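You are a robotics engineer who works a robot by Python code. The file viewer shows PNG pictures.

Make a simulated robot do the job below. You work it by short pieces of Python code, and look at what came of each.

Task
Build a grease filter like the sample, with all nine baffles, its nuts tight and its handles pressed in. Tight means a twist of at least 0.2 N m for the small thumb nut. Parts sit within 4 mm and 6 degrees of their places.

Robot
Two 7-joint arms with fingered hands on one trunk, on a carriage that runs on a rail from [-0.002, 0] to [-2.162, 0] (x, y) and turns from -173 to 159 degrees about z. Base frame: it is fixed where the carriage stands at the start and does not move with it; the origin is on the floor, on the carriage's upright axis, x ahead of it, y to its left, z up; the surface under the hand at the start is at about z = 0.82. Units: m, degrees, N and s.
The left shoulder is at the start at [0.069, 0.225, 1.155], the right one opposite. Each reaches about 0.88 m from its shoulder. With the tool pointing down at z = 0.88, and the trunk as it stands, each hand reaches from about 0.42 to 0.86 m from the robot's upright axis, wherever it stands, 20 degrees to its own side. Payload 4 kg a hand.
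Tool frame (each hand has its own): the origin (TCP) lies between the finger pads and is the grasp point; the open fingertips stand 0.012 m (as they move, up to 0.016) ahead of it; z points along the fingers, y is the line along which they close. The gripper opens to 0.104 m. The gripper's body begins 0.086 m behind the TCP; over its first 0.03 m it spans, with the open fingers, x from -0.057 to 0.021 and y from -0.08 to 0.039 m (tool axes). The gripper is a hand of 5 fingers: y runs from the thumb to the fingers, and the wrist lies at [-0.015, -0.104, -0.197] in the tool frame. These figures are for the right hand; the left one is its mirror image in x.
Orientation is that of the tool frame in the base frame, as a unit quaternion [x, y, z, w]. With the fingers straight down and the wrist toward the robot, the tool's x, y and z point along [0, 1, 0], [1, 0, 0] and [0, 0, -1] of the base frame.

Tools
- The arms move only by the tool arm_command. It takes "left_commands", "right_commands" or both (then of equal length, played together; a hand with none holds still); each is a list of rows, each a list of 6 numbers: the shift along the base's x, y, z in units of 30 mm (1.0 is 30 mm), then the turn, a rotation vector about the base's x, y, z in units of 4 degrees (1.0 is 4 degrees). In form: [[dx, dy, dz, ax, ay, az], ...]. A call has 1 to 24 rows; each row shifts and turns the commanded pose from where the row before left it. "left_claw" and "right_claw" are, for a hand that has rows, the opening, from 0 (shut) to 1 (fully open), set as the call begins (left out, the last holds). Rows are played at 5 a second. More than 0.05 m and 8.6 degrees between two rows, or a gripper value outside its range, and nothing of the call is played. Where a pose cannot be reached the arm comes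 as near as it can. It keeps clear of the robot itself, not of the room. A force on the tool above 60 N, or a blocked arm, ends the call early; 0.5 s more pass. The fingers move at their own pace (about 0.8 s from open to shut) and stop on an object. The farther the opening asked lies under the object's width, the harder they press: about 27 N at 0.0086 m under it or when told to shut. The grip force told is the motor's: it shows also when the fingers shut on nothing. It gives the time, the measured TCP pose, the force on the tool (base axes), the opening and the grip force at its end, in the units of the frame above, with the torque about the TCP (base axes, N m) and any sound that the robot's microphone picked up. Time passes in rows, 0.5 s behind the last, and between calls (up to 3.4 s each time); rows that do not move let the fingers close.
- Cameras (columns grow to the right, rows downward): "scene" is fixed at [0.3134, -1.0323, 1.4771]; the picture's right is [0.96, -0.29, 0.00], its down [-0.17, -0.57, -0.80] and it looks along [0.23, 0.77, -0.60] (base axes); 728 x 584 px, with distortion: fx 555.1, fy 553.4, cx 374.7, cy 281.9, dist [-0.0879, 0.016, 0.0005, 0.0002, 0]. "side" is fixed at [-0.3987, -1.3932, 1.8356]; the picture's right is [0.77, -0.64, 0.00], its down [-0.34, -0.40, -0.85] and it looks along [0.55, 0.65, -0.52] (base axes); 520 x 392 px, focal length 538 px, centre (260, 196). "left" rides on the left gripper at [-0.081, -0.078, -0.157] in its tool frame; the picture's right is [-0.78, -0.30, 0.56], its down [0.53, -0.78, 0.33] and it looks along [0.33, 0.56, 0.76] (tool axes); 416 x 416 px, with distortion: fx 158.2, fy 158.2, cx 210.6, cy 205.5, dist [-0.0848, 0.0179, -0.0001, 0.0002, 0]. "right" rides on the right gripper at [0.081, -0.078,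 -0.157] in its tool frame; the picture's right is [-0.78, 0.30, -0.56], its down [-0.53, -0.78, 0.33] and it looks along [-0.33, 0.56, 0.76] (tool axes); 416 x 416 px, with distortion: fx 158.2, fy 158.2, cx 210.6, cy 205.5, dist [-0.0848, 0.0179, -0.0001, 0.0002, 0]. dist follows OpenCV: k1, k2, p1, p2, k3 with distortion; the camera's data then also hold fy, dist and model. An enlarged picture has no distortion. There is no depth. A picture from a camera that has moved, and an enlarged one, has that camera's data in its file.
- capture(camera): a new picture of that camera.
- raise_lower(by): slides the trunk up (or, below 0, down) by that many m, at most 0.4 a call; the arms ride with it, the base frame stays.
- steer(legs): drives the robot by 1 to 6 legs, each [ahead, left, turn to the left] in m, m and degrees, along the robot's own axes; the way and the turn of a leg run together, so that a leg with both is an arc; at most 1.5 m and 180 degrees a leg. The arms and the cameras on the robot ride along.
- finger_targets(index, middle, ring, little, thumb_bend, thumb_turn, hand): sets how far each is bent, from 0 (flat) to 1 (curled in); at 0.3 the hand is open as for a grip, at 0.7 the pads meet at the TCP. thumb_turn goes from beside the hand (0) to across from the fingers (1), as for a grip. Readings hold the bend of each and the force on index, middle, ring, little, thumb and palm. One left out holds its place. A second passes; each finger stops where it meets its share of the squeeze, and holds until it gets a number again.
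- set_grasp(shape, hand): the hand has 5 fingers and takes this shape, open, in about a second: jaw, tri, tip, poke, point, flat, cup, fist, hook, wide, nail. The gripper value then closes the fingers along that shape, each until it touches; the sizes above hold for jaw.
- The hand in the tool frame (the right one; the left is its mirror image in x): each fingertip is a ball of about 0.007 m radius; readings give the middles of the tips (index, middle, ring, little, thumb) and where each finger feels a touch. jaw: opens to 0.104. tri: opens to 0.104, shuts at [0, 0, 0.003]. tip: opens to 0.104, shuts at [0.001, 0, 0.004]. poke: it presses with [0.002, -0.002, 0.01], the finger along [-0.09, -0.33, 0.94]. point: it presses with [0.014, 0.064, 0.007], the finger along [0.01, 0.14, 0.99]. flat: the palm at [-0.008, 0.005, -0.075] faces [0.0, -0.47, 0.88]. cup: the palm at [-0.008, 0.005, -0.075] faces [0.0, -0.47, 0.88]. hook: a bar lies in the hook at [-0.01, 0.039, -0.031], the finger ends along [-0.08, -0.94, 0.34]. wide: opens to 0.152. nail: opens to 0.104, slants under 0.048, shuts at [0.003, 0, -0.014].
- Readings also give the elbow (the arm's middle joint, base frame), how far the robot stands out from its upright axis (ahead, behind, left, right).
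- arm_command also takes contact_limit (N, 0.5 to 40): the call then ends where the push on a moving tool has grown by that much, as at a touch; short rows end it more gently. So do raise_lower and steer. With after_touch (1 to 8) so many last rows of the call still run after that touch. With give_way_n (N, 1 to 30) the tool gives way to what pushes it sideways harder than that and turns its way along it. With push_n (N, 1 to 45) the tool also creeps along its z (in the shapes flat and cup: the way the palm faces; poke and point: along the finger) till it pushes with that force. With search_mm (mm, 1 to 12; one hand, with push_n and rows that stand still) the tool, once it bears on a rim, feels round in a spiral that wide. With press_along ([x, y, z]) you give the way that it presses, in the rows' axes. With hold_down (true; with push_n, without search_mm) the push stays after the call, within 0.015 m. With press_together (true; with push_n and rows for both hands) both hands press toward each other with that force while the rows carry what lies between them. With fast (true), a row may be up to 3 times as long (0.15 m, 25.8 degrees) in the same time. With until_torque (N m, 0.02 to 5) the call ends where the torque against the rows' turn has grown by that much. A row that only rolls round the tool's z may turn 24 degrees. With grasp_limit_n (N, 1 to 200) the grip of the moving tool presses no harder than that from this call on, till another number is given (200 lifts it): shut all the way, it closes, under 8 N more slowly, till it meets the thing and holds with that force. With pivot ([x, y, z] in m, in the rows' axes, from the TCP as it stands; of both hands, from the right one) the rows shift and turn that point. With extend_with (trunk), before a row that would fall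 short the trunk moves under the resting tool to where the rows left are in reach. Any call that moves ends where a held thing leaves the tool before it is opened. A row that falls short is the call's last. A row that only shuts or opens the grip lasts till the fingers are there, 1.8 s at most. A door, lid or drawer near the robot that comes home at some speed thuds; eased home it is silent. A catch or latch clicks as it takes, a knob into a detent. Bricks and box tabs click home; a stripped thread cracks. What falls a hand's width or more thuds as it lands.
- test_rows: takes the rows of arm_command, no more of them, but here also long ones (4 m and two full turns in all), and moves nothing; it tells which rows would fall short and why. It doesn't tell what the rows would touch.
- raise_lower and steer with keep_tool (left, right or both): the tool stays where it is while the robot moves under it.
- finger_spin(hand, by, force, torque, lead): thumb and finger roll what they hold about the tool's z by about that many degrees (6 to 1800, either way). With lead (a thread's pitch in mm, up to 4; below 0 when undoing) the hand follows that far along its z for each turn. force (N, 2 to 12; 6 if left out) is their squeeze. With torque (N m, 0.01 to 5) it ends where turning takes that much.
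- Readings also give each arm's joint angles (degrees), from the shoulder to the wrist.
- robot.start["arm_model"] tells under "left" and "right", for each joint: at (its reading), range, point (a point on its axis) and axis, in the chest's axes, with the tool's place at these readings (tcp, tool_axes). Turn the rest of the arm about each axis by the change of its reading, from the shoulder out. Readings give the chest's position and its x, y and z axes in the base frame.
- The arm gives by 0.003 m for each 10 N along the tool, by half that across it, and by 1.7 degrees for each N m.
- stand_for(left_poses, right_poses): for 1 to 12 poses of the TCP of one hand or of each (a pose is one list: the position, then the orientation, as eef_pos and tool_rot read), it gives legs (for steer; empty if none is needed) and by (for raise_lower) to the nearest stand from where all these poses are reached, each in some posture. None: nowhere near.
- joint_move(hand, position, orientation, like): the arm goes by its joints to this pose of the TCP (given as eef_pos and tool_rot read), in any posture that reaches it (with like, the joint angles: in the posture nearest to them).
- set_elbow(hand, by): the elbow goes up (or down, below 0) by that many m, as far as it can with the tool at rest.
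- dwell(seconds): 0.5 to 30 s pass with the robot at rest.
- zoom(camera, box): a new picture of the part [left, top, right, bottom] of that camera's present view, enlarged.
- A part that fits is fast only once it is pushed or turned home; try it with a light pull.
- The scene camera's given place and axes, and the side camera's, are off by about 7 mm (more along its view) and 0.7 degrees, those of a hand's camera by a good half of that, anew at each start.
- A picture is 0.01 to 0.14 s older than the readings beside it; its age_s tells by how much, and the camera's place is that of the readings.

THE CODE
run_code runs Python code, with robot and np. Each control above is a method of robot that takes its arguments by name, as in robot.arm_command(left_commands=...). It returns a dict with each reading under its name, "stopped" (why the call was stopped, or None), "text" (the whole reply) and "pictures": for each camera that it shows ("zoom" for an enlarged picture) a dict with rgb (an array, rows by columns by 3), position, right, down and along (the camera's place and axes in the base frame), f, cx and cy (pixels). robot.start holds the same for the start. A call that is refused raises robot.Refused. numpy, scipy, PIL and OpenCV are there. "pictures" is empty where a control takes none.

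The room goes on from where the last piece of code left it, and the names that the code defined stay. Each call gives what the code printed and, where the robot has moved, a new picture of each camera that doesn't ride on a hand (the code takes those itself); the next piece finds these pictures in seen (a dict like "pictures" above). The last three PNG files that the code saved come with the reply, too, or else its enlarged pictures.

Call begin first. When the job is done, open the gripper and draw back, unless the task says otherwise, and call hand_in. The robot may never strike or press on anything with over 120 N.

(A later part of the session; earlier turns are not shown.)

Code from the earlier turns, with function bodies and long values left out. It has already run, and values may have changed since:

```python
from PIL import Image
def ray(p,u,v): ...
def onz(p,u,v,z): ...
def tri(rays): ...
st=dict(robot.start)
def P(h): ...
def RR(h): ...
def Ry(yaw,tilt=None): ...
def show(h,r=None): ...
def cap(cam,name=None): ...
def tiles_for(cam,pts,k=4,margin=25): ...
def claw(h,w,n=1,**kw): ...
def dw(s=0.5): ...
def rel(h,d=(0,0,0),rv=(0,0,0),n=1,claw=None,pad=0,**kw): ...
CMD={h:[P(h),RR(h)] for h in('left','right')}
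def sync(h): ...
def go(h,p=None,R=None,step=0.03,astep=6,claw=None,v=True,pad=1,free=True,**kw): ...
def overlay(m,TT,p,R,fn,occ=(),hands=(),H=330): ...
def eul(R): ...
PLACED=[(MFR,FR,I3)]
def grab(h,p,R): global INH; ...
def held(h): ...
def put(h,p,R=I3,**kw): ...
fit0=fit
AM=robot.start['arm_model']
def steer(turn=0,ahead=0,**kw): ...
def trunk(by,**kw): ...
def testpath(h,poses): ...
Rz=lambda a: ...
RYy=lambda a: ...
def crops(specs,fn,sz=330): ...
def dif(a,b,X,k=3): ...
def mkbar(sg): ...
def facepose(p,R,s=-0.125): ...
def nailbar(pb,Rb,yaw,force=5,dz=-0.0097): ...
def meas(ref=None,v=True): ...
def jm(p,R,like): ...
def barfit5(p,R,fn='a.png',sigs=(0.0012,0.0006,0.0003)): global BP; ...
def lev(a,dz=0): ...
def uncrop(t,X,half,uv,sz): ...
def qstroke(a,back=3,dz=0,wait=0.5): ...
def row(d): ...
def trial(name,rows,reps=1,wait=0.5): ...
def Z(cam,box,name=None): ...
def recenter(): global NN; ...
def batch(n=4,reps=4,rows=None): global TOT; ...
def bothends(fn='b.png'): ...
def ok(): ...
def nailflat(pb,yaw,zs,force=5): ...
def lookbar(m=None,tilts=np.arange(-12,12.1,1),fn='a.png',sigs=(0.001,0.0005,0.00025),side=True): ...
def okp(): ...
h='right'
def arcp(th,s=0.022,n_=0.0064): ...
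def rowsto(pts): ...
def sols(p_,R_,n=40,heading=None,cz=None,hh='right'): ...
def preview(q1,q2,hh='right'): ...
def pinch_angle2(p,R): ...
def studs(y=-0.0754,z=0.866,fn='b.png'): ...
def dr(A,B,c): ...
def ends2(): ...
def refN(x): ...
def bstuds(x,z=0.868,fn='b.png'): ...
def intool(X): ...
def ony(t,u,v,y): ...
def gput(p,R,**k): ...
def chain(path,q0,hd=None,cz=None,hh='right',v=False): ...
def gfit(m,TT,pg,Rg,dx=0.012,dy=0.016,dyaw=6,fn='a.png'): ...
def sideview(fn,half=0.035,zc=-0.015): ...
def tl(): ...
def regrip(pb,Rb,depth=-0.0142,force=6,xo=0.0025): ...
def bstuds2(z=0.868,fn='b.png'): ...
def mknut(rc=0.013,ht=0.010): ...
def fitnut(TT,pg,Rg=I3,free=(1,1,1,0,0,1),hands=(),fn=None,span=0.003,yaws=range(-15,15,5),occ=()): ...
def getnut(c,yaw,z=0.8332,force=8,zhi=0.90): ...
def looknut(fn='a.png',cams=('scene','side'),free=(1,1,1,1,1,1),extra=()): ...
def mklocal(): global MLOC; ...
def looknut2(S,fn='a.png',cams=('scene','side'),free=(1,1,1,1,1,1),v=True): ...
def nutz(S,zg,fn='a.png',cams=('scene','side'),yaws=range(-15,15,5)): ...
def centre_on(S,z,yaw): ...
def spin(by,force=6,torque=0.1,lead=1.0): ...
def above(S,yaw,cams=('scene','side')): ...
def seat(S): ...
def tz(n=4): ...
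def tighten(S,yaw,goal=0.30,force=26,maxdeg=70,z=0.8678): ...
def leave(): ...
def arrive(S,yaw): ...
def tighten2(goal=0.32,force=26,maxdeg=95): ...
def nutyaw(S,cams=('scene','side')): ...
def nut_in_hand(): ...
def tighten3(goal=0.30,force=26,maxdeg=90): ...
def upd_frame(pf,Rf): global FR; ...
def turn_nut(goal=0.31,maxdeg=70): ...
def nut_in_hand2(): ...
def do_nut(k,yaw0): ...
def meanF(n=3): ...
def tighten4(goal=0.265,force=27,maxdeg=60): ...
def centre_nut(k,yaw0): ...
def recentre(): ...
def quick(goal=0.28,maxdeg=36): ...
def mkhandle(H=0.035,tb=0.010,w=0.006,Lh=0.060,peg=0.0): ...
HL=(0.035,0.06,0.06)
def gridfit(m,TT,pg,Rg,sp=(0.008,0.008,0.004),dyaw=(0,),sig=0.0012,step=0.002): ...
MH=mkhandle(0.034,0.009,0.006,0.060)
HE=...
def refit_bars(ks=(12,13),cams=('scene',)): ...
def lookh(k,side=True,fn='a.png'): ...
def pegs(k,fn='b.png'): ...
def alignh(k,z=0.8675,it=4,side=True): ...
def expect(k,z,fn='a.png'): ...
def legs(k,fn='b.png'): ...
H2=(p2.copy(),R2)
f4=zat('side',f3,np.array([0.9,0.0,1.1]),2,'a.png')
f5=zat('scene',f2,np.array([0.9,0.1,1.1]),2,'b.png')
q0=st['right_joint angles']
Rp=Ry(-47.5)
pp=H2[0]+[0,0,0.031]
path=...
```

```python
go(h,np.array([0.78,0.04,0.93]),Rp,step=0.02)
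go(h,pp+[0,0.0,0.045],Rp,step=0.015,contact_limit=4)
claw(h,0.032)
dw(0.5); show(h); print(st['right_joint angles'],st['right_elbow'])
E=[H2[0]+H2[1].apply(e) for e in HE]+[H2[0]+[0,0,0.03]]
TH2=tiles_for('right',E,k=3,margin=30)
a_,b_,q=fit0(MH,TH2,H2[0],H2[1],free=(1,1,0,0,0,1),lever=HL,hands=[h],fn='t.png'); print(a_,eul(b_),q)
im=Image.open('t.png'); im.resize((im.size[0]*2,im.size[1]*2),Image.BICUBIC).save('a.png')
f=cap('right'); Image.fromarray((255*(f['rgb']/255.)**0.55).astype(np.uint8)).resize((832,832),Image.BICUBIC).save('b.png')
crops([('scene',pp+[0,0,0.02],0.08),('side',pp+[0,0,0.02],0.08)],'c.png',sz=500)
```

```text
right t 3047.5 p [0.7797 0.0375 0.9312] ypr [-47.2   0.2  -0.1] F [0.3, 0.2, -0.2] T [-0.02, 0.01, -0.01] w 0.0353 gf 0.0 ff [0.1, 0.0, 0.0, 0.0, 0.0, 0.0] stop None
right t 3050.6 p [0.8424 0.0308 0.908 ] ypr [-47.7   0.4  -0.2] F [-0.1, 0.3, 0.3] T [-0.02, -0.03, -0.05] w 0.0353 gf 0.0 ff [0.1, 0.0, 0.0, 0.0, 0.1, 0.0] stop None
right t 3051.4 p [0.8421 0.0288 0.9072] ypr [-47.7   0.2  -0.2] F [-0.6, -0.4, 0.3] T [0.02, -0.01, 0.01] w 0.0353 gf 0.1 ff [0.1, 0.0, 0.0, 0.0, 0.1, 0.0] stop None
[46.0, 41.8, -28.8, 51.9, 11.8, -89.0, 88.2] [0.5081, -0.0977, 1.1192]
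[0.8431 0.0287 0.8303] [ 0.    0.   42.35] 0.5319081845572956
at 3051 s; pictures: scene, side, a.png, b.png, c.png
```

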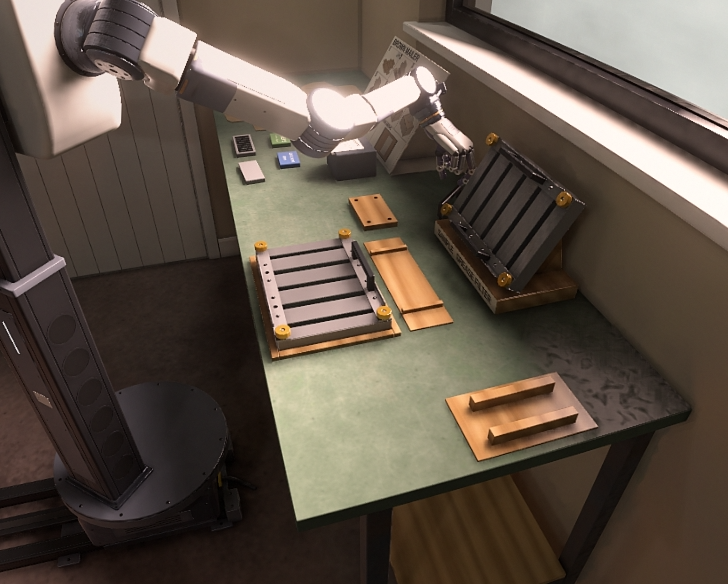

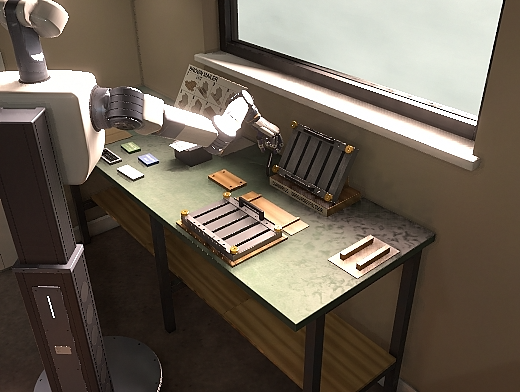

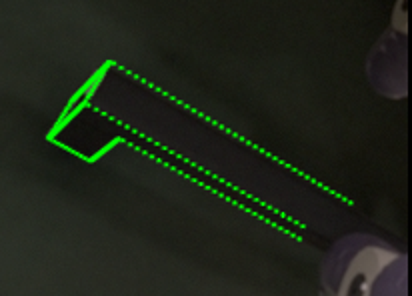

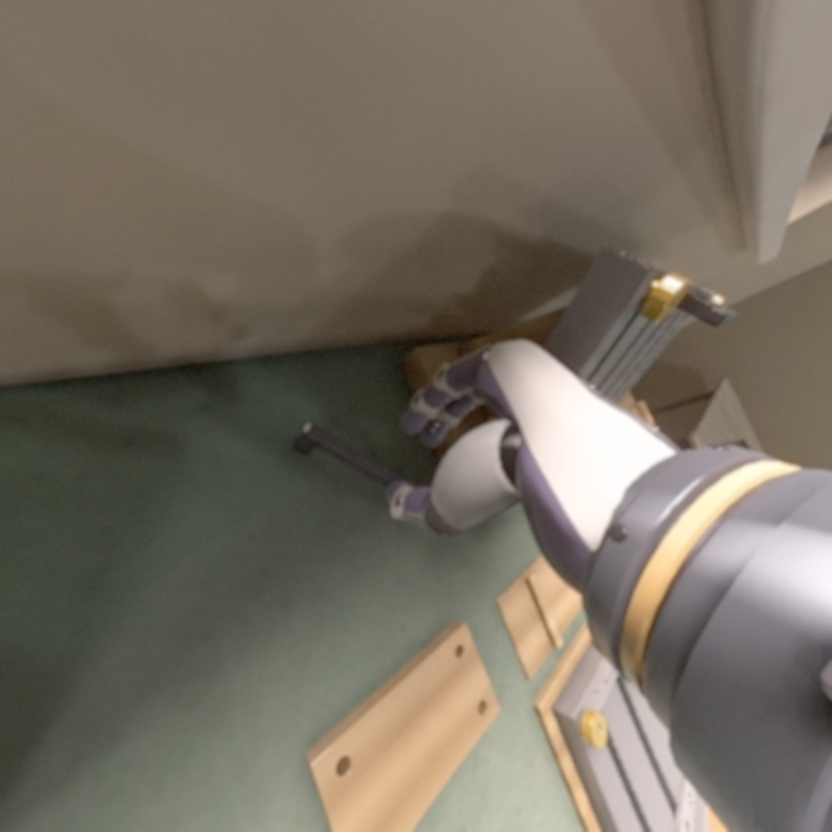

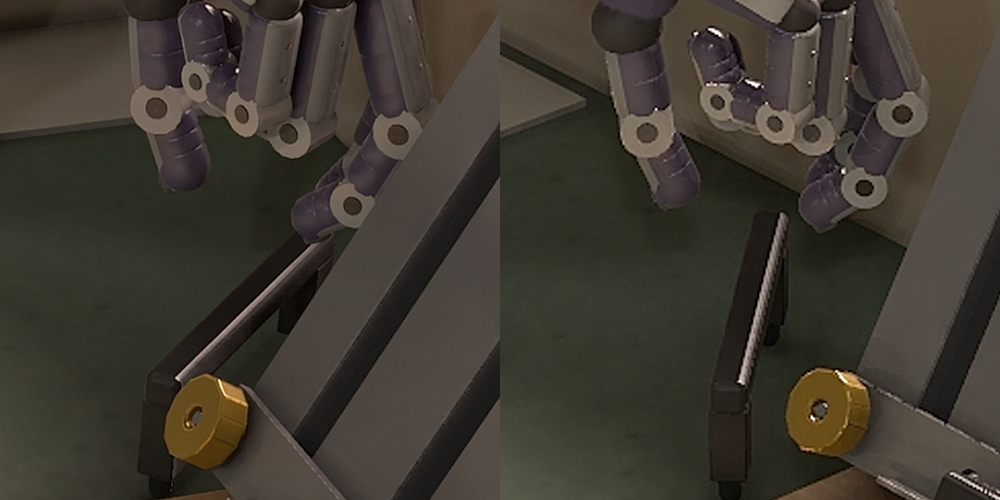

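```python
H2=(np.array([0.8431,0.0290,0.8303]),Rz(42.4)); Rp=Ry(-47.6)
pp=H2[0]+Rp.apply([0.0003,0.0005,0])+[0,0,0.031]
go(h,pp+[0,0,0.012],Rp,step=0.01,contact_limit=2)
go(h,pp,Rp,step=0.004,contact_limit=2)
dw(0.5); show(h); print('cmd',CMD[h][0],'target',pp)
E=[H2[0]+H2[1].apply(e) for e in HE]+[H2[0]+[0,0,0.03]]
TH2=tiles_for('right',E[::-1],k=3,margin=30)
a_,b_,q=fit0(MH,TH2,H2[0],H2[1],free=(1,1,0,0,0,1),lever=HL,hands=[h],fn='t.png'); print(a_,eul(b_),q, RR(h).inv().apply(a_-P(h)))
im=Image.open('t.png'); im.resize((im.size[0]*2,im.size[1]*2),Image.BICUBIC).save('a.png')
crops([('scene',pp,0.05),('side',pp,0.05),('right',pp,0.05)],'c.png',sz=450)
```

```text
right t 3053.3 p [0.8427 0.0282 0.8745] ypr [-47.5  -0.2  -0.3] F [0.2, 0.2, 0.6] T [-0.02, -0.01, -0.01] w 0.0353 gf 0.1 ff [0.1, 0.0, 0.0, 0.1, 0.1, 0.0] stop None
right t 3054.5 p [0.8443 0.0288 0.8625] ypr [-47.5  -0.2  -0.3] F [0.1, -0.2, 0.9] T [-0.01, -0.02, 0.0] w 0.0353 gf 0.0 ff [0.0, 0.0, 0.0, 0.0, 0.0, 0.0] stop None
right t 3055.0 p [0.8442 0.0288 0.8626] ypr [-47.5  -0.2  -0.3] F [0.8, -0.8, -0.4] T [0.02, 0.03, 0.0] w 0.0353 gf 0.2 ff [0.0, 0.0, 0.1, 0.0, 0.0, 0.0] stop None
cmd [0.8439 0.0288 0.8617] target [0.8437 0.0288 0.8613]
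[0.8435 0.0288 0.8303] [ 0.    0.   42.01] 0.5668343565851182 [-0.0005 -0.0007  0.0323]
at 3055 s; pictures: scene, side, t.png, a.png, c.png
```

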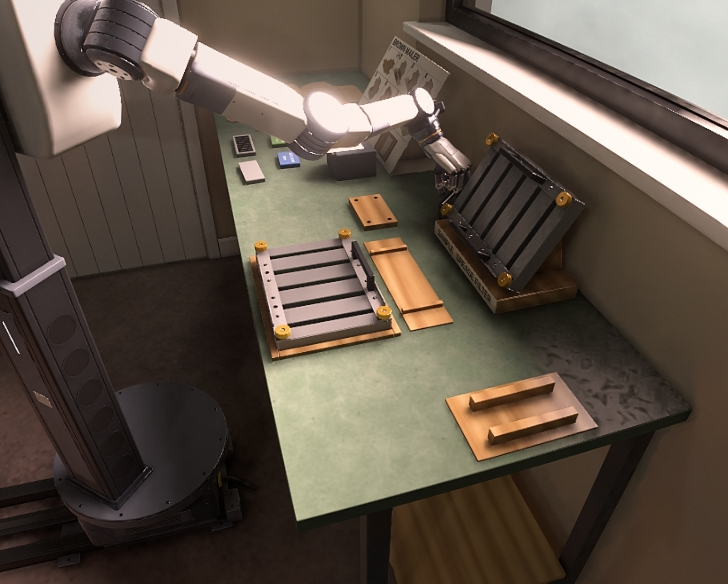

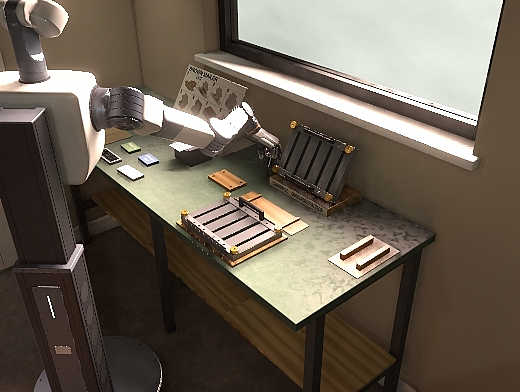

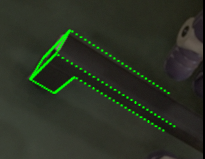

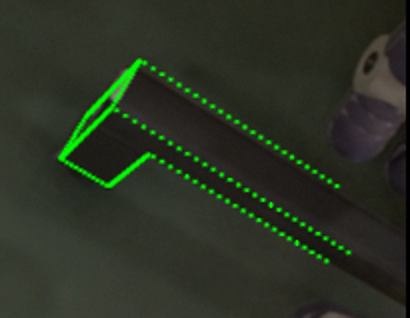

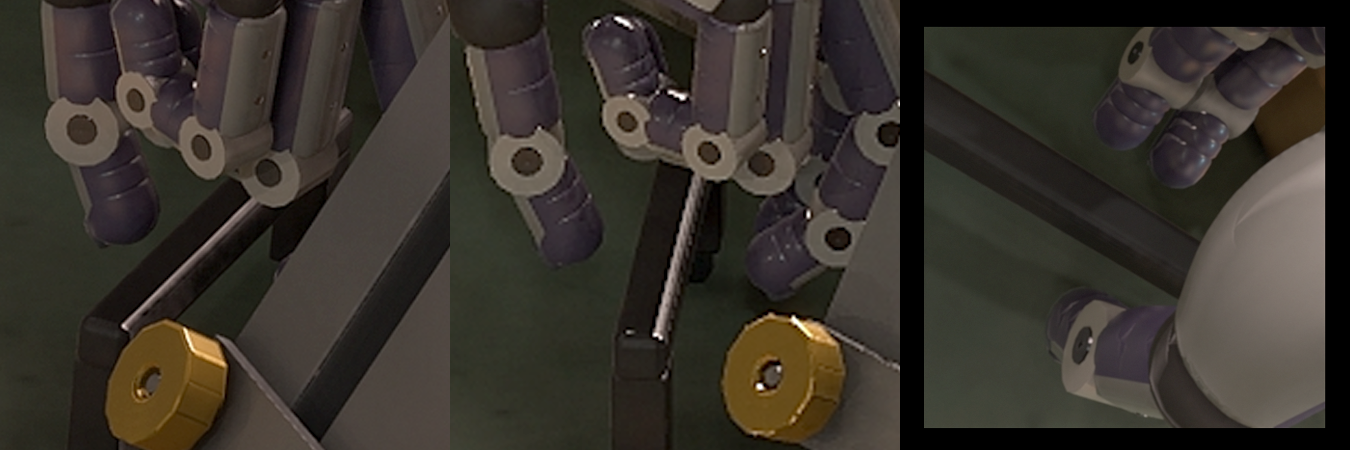

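```python
claw(h,0.02,n=2); tl()
claw(h,0.0,n=4,grasp_limit_n=5); tl(); show(h)
claw(h,0.0,n=2,grasp_limit_n=12); tl(); show(h)
crops([('scene',pp,0.06),('side',pp,0.06),('right',pp+Rp.apply([0.03,0,0]),0.05)],'c.png',sz=450)
E=[H2[0]+H2[1].apply(e) for e in HE]+[H2[0]+[0,0,0.03]]
TH2=tiles_for('right',E[::-1],k=3,margin=30); TS=tiles_for('side',E,k=6,margin=30)
overlay(MH,TH2+TS,H2[0],H2[1],'t.png',(),[h]); im=Image.open('t.png'); im.resize((im.size[0]*3,im.size[1]*3),Image.BICUBIC).save('a.png')
```

```text
w 0.0208 gf 0.0 ff [0.1, 0.0, 0.1, 0.1, 0.0, 0.1] [0.0088, 0.0172, 0.0042] [-0.0003, -0.0169, 0.0013] touch [0.0083, 0.0058, 0.0035] [0.0009, -0.0067, 0.0019] None
   w 0.01 gf 5.3 ff [2.0, 2.8, 0.1, 0.0, 4.8, 0.0] [0.008, 0.0113, 0.003] [0.0, -0.0133, 0.0029] touch [0.0091, 0.0048, 0.0033] [0.0003, -0.007, 0.0031] None
right t 3058.4 p [0.8443 0.0286 0.8625] ypr [-47.5  -0.2  -0.3] F [0.0, -1.2, 0.2] T [0.03, -0.02, 0.0] w 0.01 gf 5.3 ff [2.0, 2.8, 0.1, 0.0, 4.8, 0.0] stop None
   w 0.0088 gf 12.2 ff [5.0, 6.0, 0.0, 0.1, 10.9, 0.0] [0.0088, 0.0095, 0.0046] [0.0, -0.0122, 0.0033] touch [0.0082, 0.0055, 0.0023] [-0.0001, -0.0074, 0.0027] None
right t 3059.2 p [0.8443 0.0287 0.8625] ypr [-47.5  -0.2  -0.3] F [0.0, 0.3, 0.0] T [0.01, -0.02, 0.02] w 0.0088 gf 12.2 ff [5.0, 6.0, 0.0, 0.1, 10.9, 0.0] stop None
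at 3059 s; pictures: scene, side, c.png, t.png, a.png
```

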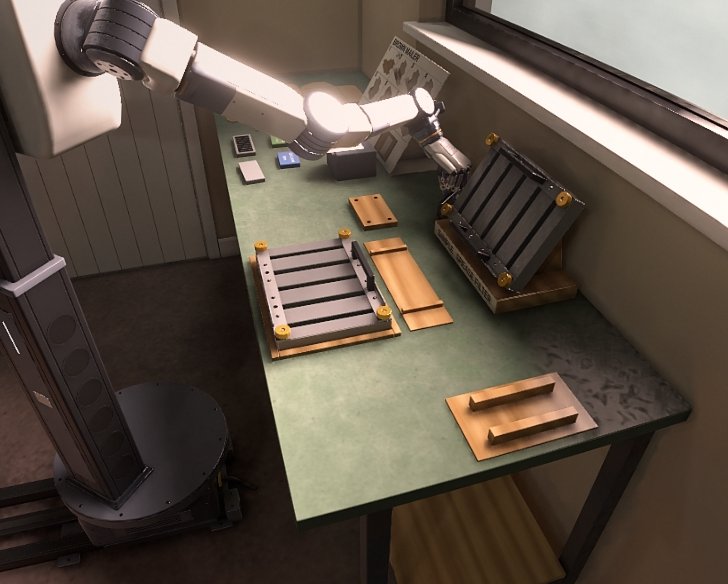

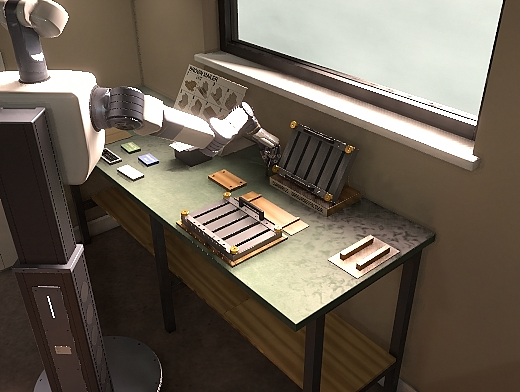

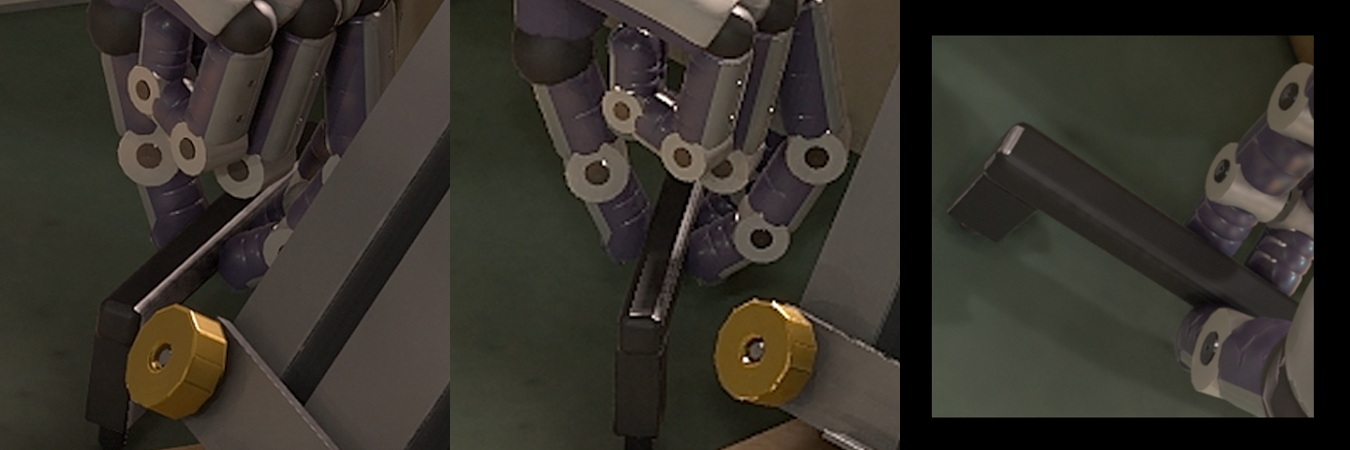

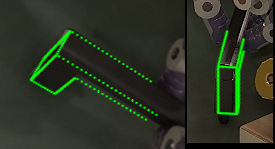

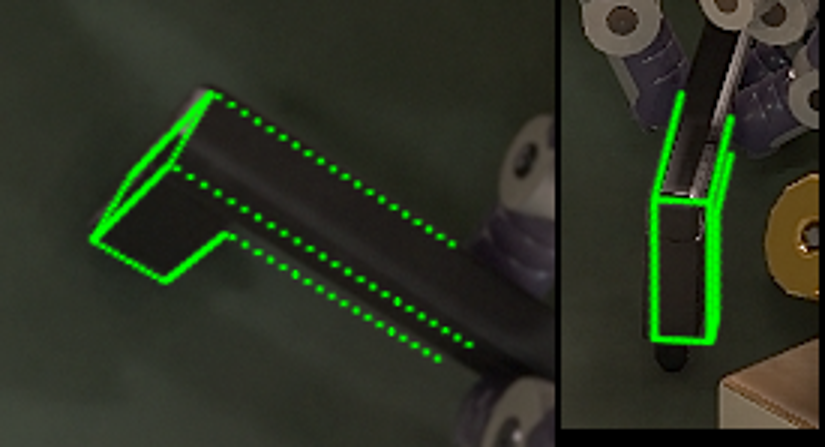

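```python
grab(h,np.array([0.8432,0.0289,0.8303]),Rz(42.3)); print(INH[0],eul(INH[1]))
go(h,CMD[h][0]+[0,0,0.02],Rp,step=0.006); tl()
go(h,CMD[h][0]+[-0.01,0.005,0.04],Rp,step=0.015); tl()
go(h,np.array([0.72,0.04,0.97]),Ry(-35),step=0.02,astep=4); tl()
print(st['right_joint angles'],st['right_elbow'])
p_,R_=held(h)
crops([('scene',p_+[0,0,0.02],0.08),('side',p_+[0,0,0.02],0.08),('right',p_+R_.apply([0.03,0,0.02]),0.05)],'c.png',sz=450)
```

```text
[-0.0004 -0.0006  0.0314] [-179.87    0.01    0.12]
right t 3060.7 p [0.8448 0.0287 0.8818] ypr [-47.7  -0.2   0.1] F [0.6, 0.3, 0.0] T [0.01, 0.01, -0.02] w 0.0074 gf 12.1 ff [4.9, 5.8, 0.1, 0.0, 10.8, 0.1] stop None
   w 0.0074 gf 12.1 ff [4.9, 5.8, 0.1, 0.0, 10.8, 0.1] [0.0088, 0.0095, 0.0046] [-0.0005, -0.0122, 0.0028] touch [0.0089, 0.0042, 0.0032] [-0.0008, -0.0064, 0.0033] None
right t 3061.8 p [0.8337 0.0338 0.9221] ypr [-47.7  -0.2   0.1] F [-0.3, -0.3, -0.3] T [0.03, 0.0, 0.0] w 0.0073 gf 11.8 ff [4.9, 5.9, 0.1, 0.1, 10.9, 0.1] stop None
   w 0.0073 gf 11.8 ff [4.9, 5.9, 0.1, 0.1, 10.9, 0.1] [0.0088, 0.0095, 0.0046] [-0.0005, -0.0122, 0.0028] touch [0.0088, 0.0049, 0.0036] [-0.0012, -0.0075, 0.0023] None
right t 3063.9 p [0.7188 0.041  0.9692] ypr [-35.1  -0.2  -0. ] F [-0.5, 0.2, -0.7] T [0.01, 0.0, 0.01] w 0.0072 gf 11.9 ff [4.6, 6.4, 0.0, 0.1, 11.2, 0.0] stop None
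   w 0.0072 gf 11.9 ff [4.6, 6.4, 0.0, 0.1, 11.2, 0.0] [0.0088, 0.0095, 0.0046] [-0.0014, -0.0129, 0.0033] touch [0.0093, 0.0052, 0.0032] [-0.0012, -0.0073, 0.0031] None
[27.5, 53.4, -23.0, 96.9, 20.7, -107.1, 92.5] [0.4863, -0.1949, 1.1108]
at 3064 s; pictures: scene, side, c.png
```

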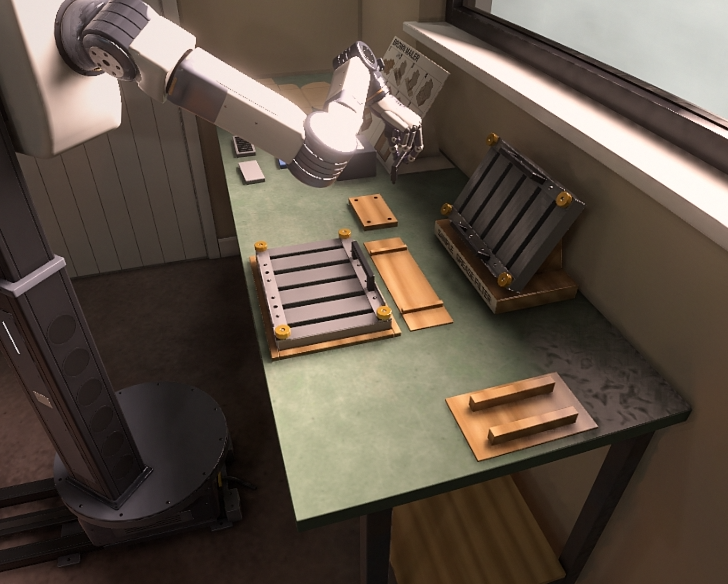

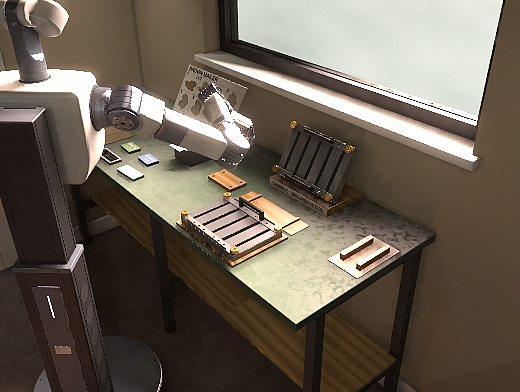

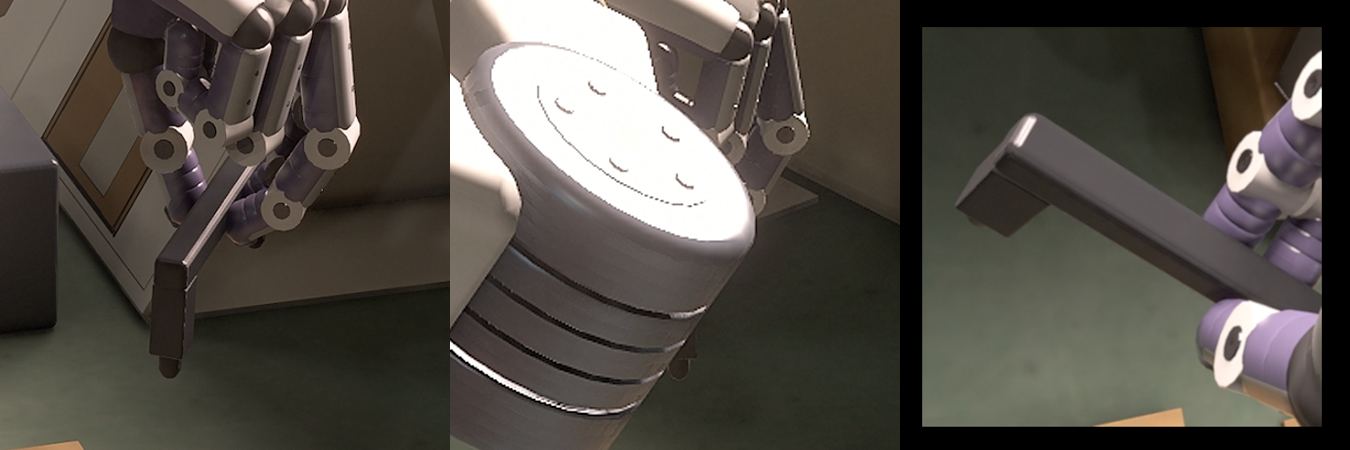

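```python
refit_bars(ks=(12,),cams=('scene',))
print(len(PLACED))
q=st['right_joint angles']
for hd,path in ((31,[(np.array([0.72,0.04,0.97]),Ry(-35)),(np.array([0.67,0.01,0.975]),Ry(-22)),(np.array([0.62,-0.02,0.975]),Ry(-10))]),
                (14,[(np.array([0.62,-0.02,0.975]),Ry(-10)),(np.array([0.57,-0.08,0.975]),Ry(-5)),(np.array([0.52,-0.14,0.97]),Ry(0))]),
                (-3,[(np.array([0.52,-0.14,0.97]),Ry(0)),(np.array([0.45,-0.18,0.96]),Ry(0)),(np.array([0.378,-0.211,0.94]),Ry(0)),(np.array([0.378,-0.211,0.886]),Ry(0))])):
    w,z,q=chain(path,q,hd,1.285,v=True); print(hd,w,z)
```

```text
12 [ 0.3781 -0.2116  0.8546] [0.09 0.04 0.  ] [ 0.    0.   89.63] 1.09
14
   [  48.   30.  -39.   81.   11. -105.   84.] 0.0 [ 0.456 -0.175  1.095]
   [  39.   40.  -37.  101.   17. -104.   79.] 0.0 [ 0.437 -0.245  1.087]
   [ 29.  51. -34. 116.  22. -99.  76.] 0.0 [ 0.413 -0.311  1.098]
31 (0, np.float64(10.0)) 1.087
   [ 44.  28. -48. 101.  16. -98.  67.] 0.0 [ 0.374 -0.288  1.074]
   [ 36.  40. -44. 117.  21. -96.  65.] 0.0 [ 0.337 -0.364  1.078]
   [ 26.  56. -39. 129.  26. -88.  66.] 0.0 [ 0.285 -0.442  1.109]
14 (0, np.float64(15.0)) 1.074
   [ 40.  33. -52. 116.  23. -89.  54.] 0.0 [ 0.247 -0.409  1.067]
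   [ 31.  44. -50. 130.  23. -88.  58.] 0.0 [ 0.188 -0.462  1.075]
   [ 20.  56. -50. 140.  17. -82.  64.] 0.0 [ 0.123 -0.507  1.1  ]
   [ 15.  55. -54. 134.  10. -75.  65.] 0.0 [ 0.108 -0.5    1.087]
-3 (0, np.float64(4.0)) 1.067
at 3064 s; pictures: 5530_zoom.png, 5531_zoom.png
```

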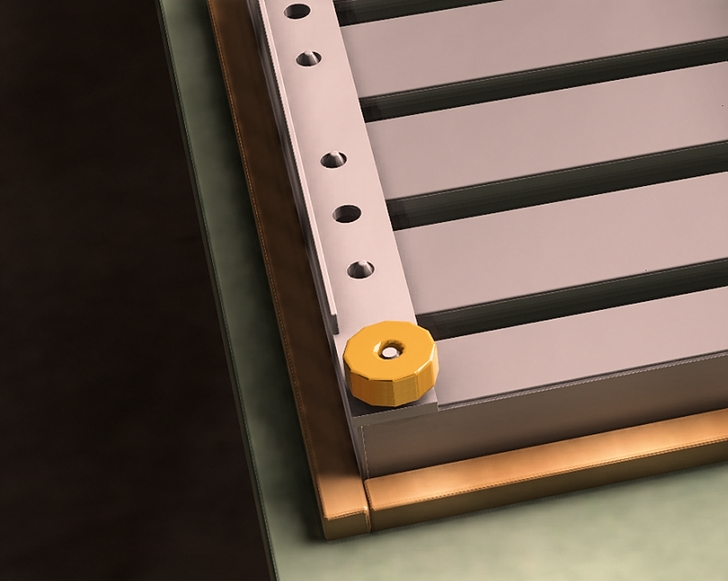

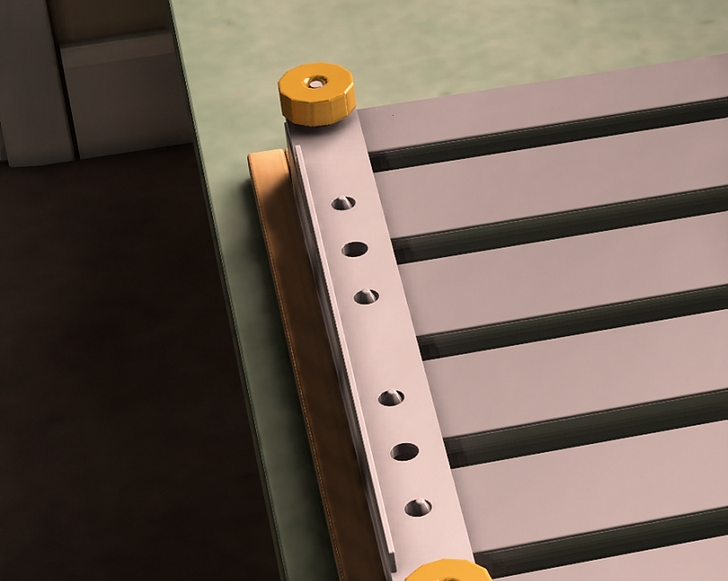

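```python
steer(-17,keep_tool='right'); tl()
go(h,np.array([0.62,-0.02,0.975]),Ry(-10),step=0.02,astep=4); print(st['right_joint angles'],st['right_elbow'])
steer(-17,keep_tool='right'); tl()
go(h,np.array([0.53,-0.13,0.975]),Ry(0),step=0.02,astep=4); print(st['right_joint angles'],st['right_elbow'])
steer(-17-(st['robot x, y, heading'][2]-14),keep_tool='right'); tl()
trunk(0.035,keep_tool='right'); show(h); print(st['right_joint angles'],st['right_elbow'])
testpath(h,[(np.array([0.45,-0.19,0.96]),Ry(0)),(np.array([0.378,-0.211,0.93]),Ry(0)),(np.array([0.378,-0.211,0.884]),Ry(0))])
```

```text
[-0.0024, -0.0011, 30.9] None
[]
   w 0.0072 gf 12.1 ff [4.5, 6.5, 0.0, 0.0, 11.2, 0.0] [0.0088, 0.0095, 0.0046] [-0.0014, -0.0129, 0.0033] touch [0.0089, 0.0051, 0.0027] [-0.0018, -0.0076, 0.003] None
right t 3068.8 p [ 0.6191 -0.0197  0.9746] ypr [-10.   0.  -0.] F [0.0, 0.2, -1.1] T [0.0, -0.02, 0.02] w 0.0074 gf 11.9 ff [4.2, 7.1, 0.1, 0.0, 11.3, 0.0] stop None
[29.8, 50.9, -35.1, 115.9, 22.8, -98.4, 76.6] [0.4129, -0.3143, 1.0995]
[-0.0017, 0.0007, 13.9] None
[]
   w 0.007 gf 12.2 ff [3.6, 7.2, 0.0, 0.0, 10.9, 0.0] [0.0079, 0.009, 0.0041] [-0.0014, -0.0129, 0.0033] touch [0.0079, 0.0051, 0.0037] [-0.0012, -0.0079, 0.0025] None
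right t 3074.0 p [ 0.5305 -0.1313  0.976 ] ypr [-0.2  0.1  0.1] F [-0.6, -0.1, -0.3] T [-0.02, 0.0, -0.03] w 0.007 gf 12.1 ff [3.9, 7.6, 0.0, 0.1, 11.5, 0.0] stop None
[27.8, 53.0, -39.5, 127.1, 26.5, -89.1, 64.2] [0.2922, -0.4314, 1.1039]
[-0.0028, -0.0035, -2.8] None
[]
   w 0.007 gf 11.6 ff [3.9, 7.7, 0.0, 0.1, 11.5, 0.0] [0.0094, 0.0099, 0.0028] [-0.0014, -0.0129, 0.0033] touch [0.0097, 0.0045, 0.0036] [-0.0017, -0.0072, 0.0034] None
[-0.002, -0.0004, 1.3181] None
[]
right t 3078.1 p [ 0.5309 -0.1312  0.9766] ypr [ 0.   0.1 -0.1] F [-0.9, -1.1, -0.1] T [-0.03, 0.0, -0.04] w 0.007 gf 12.2 ff [3.9, 7.8, 0.1, 0.0, 11.6, 0.0] stop None
[38.7, 30.6, -53.4, 111.3, 20.1, -85.8, 53.8] [0.246, -0.3972, 1.0913]
every row is in reach
at 3078 s; pictures: scene, side
```

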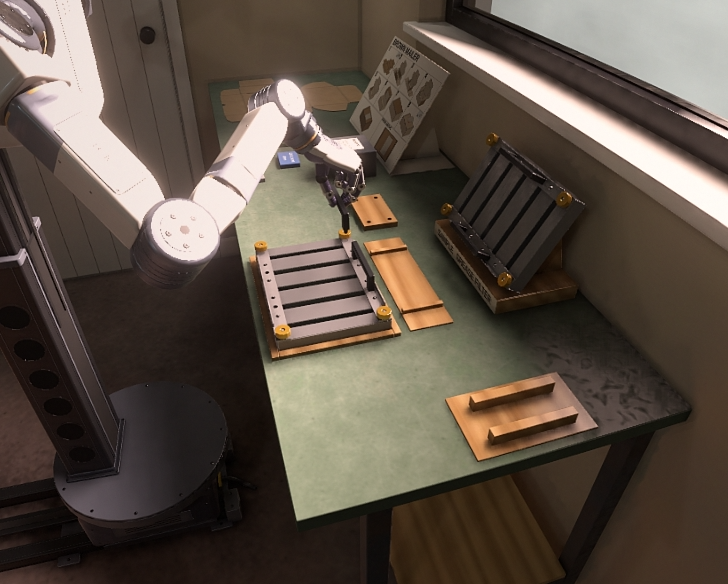

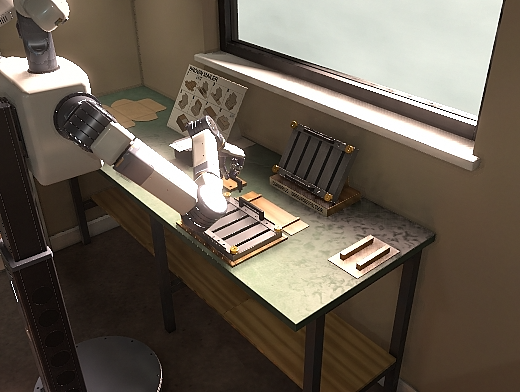

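```python
pb,Rb=PLACED[12][1:]
go(h,np.array([0.45,-0.19,0.955]),Ry(0),step=0.02)
put(h,[pb[0],pb[1],0.895],Rb,step=0.02)
put(h,[pb[0],pb[1],0.875],Rb,step=0.007); tl(); print(st['right_joint angles'],st['right_elbow'])
INH_keep=INH
lookh(12,fn='t.png'); print('in hand',INH[0],eul(INH[1]))
im=Image.open('t.png'); im.resize((im.size[0]*2,im.size[1]*2),Image.BICUBIC).save('a.png')
pegs(12)
```

```text
right t 3079.8 p [ 0.4505 -0.1895  0.9556] ypr [ 0.   0.1 -0.1] F [-1.1, 0.1, 0.0] T [-0.03, 0.01, 0.0] w 0.0071 gf 12.0 ff [4.3, 7.1, 0.1, 0.0, 11.4, 0.0] stop None
right t 3081.4 p [ 0.3791 -0.2108  0.927 ] ypr [ 0.   0.1 -0.1] F [-0.5, 0.4, -0.9] T [0.03, 0.01, 0.03] w 0.0075 gf 12.0 ff [4.4, 6.9, 0.0, 0.1, 11.4, 0.0] stop None
right t 3082.3 p [ 0.3804 -0.2133  0.9064] ypr [ 0.   0.1 -0.1] F [0.5, 0.3, -0.7] T [0.03, 0.02, 0.0] w 0.0075 gf 12.1 ff [4.3, 7.0, 0.1, 0.0, 11.3, 0.0] stop None
   w 0.0075 gf 12.1 ff [4.3, 7.0, 0.1, 0.0, 11.3, 0.0] [0.0089, 0.0103, 0.0037] [-0.0005, -0.0121, 0.0026] touch [0.0085, 0.0051, 0.004] [0.0002, -0.0068, 0.0031] None
[12.5, 53.8, -52.9, 131.5, 7.4, -72.9, 64.7] [0.1021, -0.4967, 1.1137]
hand cam sees bar off [-0.31  0.06  0.  ] [ 0.    0.   -0.12] 0.84
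  peg -1 [-2.2 -1.6 11.5]
  peg 1 [ 3.6 -1.8  7.7]
handle [ 0.3786 -0.2129  0.8745] [-1.04  2.   86.55] 1.27
in hand [-0.001  -0.0006  0.0319] [179.02  -1.97   3.29]
at 3082 s; pictures: scene, side, t.png, a.png, b.png
```

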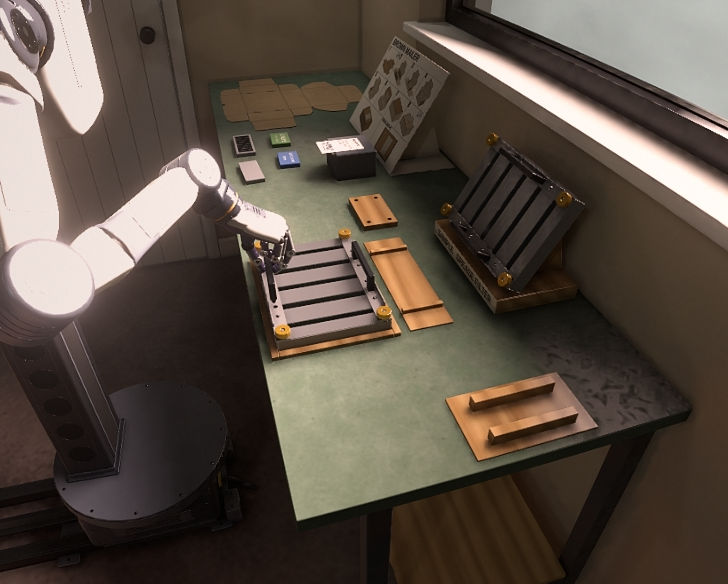

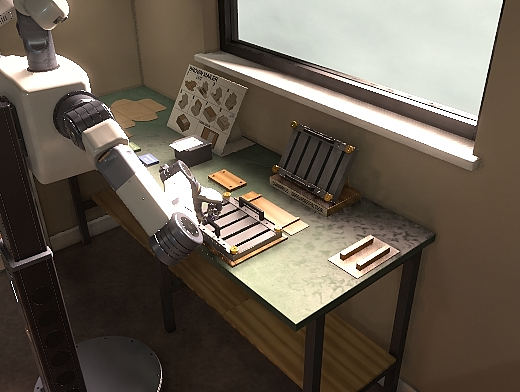

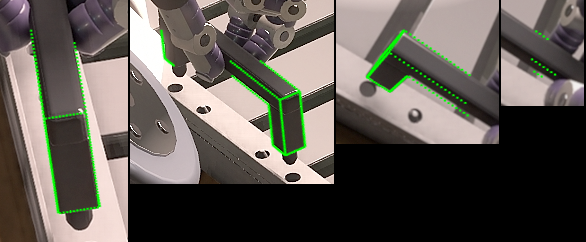

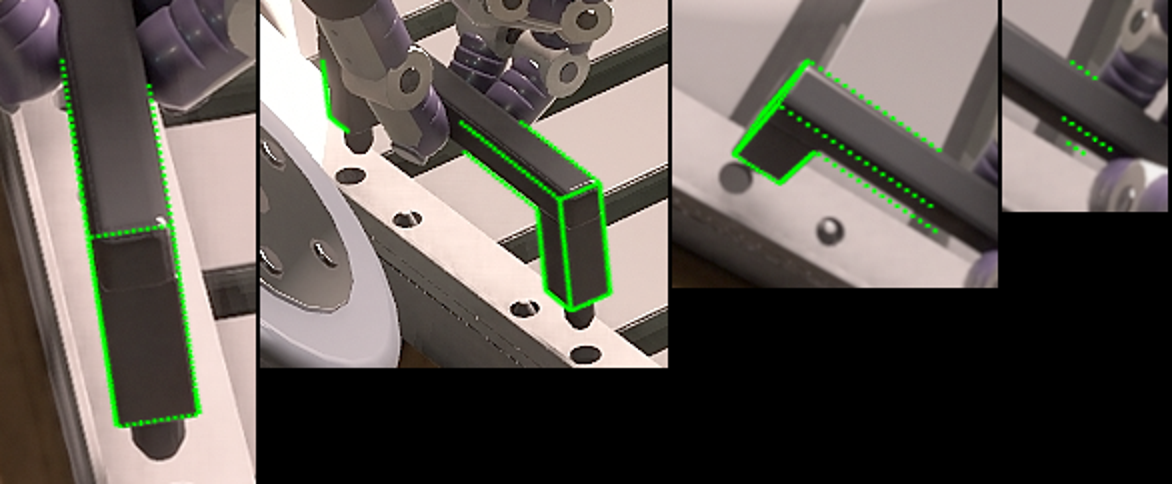

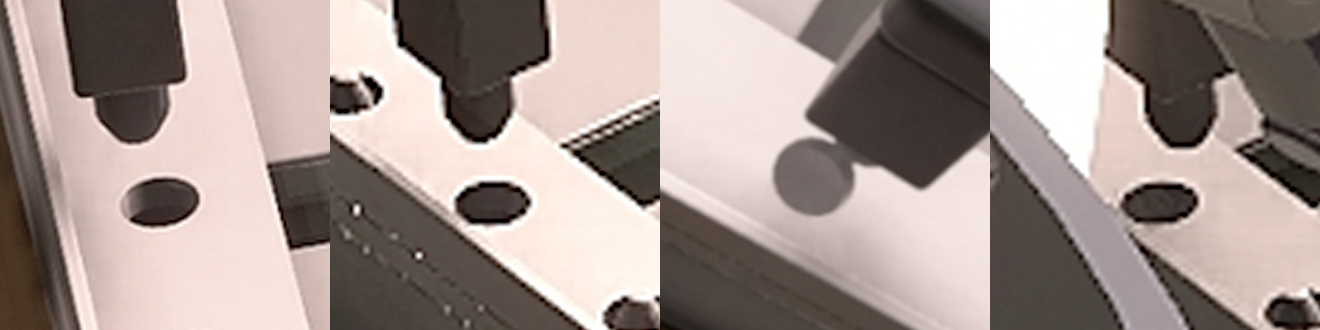

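```python
Rh=Rz(87.0)*RYy(1.6)
print(eul(Rh), Rh.apply([0.054,0,0]))
grab(h,np.array([0.3783,-0.2129,0.8746]),Rh)
put(h,[pb[0],pb[1],0.8695],Rb,step=0.002,astep=0.8); dw(0.5); show(h); print(CMD[h][0]); tl()
pegs(12)
```

```text
[-0.   1.6 87. ] [ 0.0028  0.0539 -0.0015]
right t 3083.4 p [ 0.3777 -0.2118  0.9011] ypr [ 2.1 -0.4  1.5] F [0.3, -0.3, -0.2] T [0.02, 0.01, 0.01] w 0.0075 gf 11.5 ff [4.3, 7.0, 0.0, 0.0, 11.3, 0.0] stop None
right t 3083.9 p [ 0.3776 -0.2119  0.9009] ypr [ 2.1 -0.4  1.4] F [0.3, -0.9, -0.2] T [0.05, -0.02, 0.0] w 0.0075 gf 12.2 ff [4.5, 6.9, 0.0, 0.1, 11.3, 0.0] stop None
[ 0.3785 -0.2115  0.9012]
   w 0.0075 gf 12.2 ff [4.5, 6.9, 0.0, 0.1, 11.3, 0.0] [0.0089, 0.0103, 0.0037] [-0.0005, -0.0121, 0.0026] touch [0.009, 0.0052, 0.0048] [-0.0011, -0.007, 0.0027] None
at 3084 s; pictures: scene, side, b.png
```

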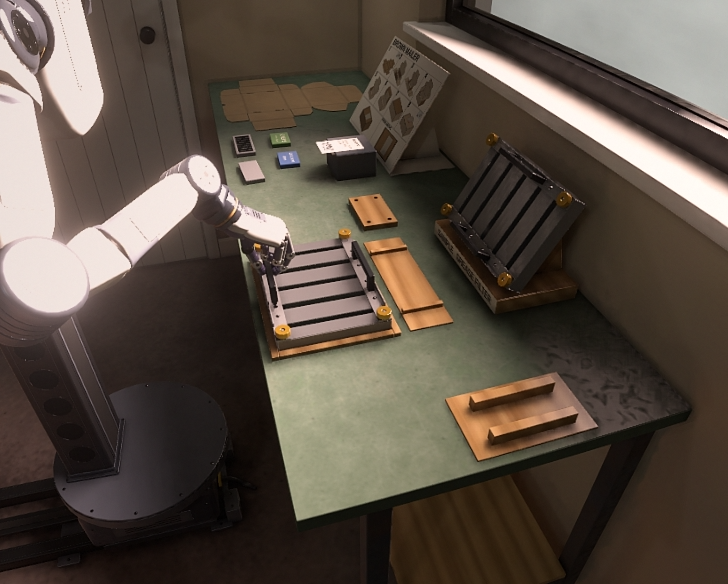

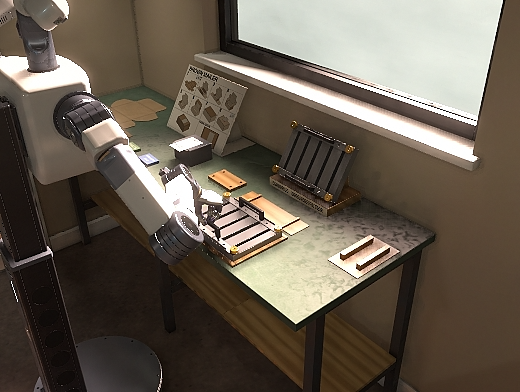

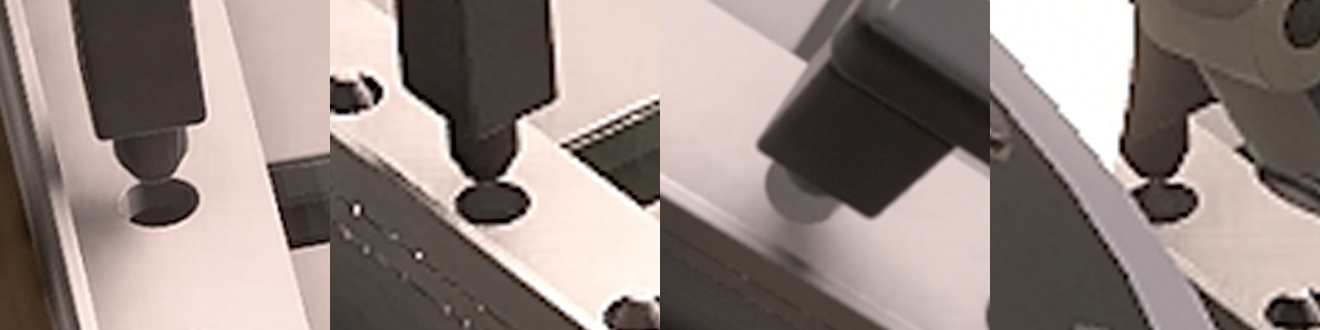

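```python
rel(h,(0.0006,0,0),n=1,pad=1)
r=rel(h,(0,0,-0.0085),n=8,contact_limit=3); show(h); dw(0.5); show(h); tl()
print(held(h)[0])
pegs(12)
```

```text
right t 3086.5 p [ 0.3791 -0.2119  0.892 ] ypr [ 2.1 -0.4  1.4] F [0.8, -0.8, 0.2] T [-0.02, 0.0, 0.0] w 0.0043 gf 12.3 ff [4.4, 4.6, 0.1, 0.1, 8.7, 0.1] stop None
right t 3087.0 p [ 0.3791 -0.2119  0.892 ] ypr [ 2.1 -0.4  1.4] F [0.1, 0.2, -0.4] T [-0.01, 0.0, -0.02] w 0.0043 gf 11.7 ff [4.4, 4.6, 0.1, 0.0, 8.9, 0.0] stop None
   w 0.0043 gf 11.7 ff [4.4, 4.6, 0.1, 0.0, 8.9, 0.0] [0.0095, 0.0079, 0.0025] [-0.0012, -0.0082, 0.0016] touch [0.0091, 0.0063, 0.0029] [-0.0013, -0.0052, 0.0023] None
[ 0.3783 -0.2117  0.8609]
at 3087 s; pictures: scene, side, b.png
```

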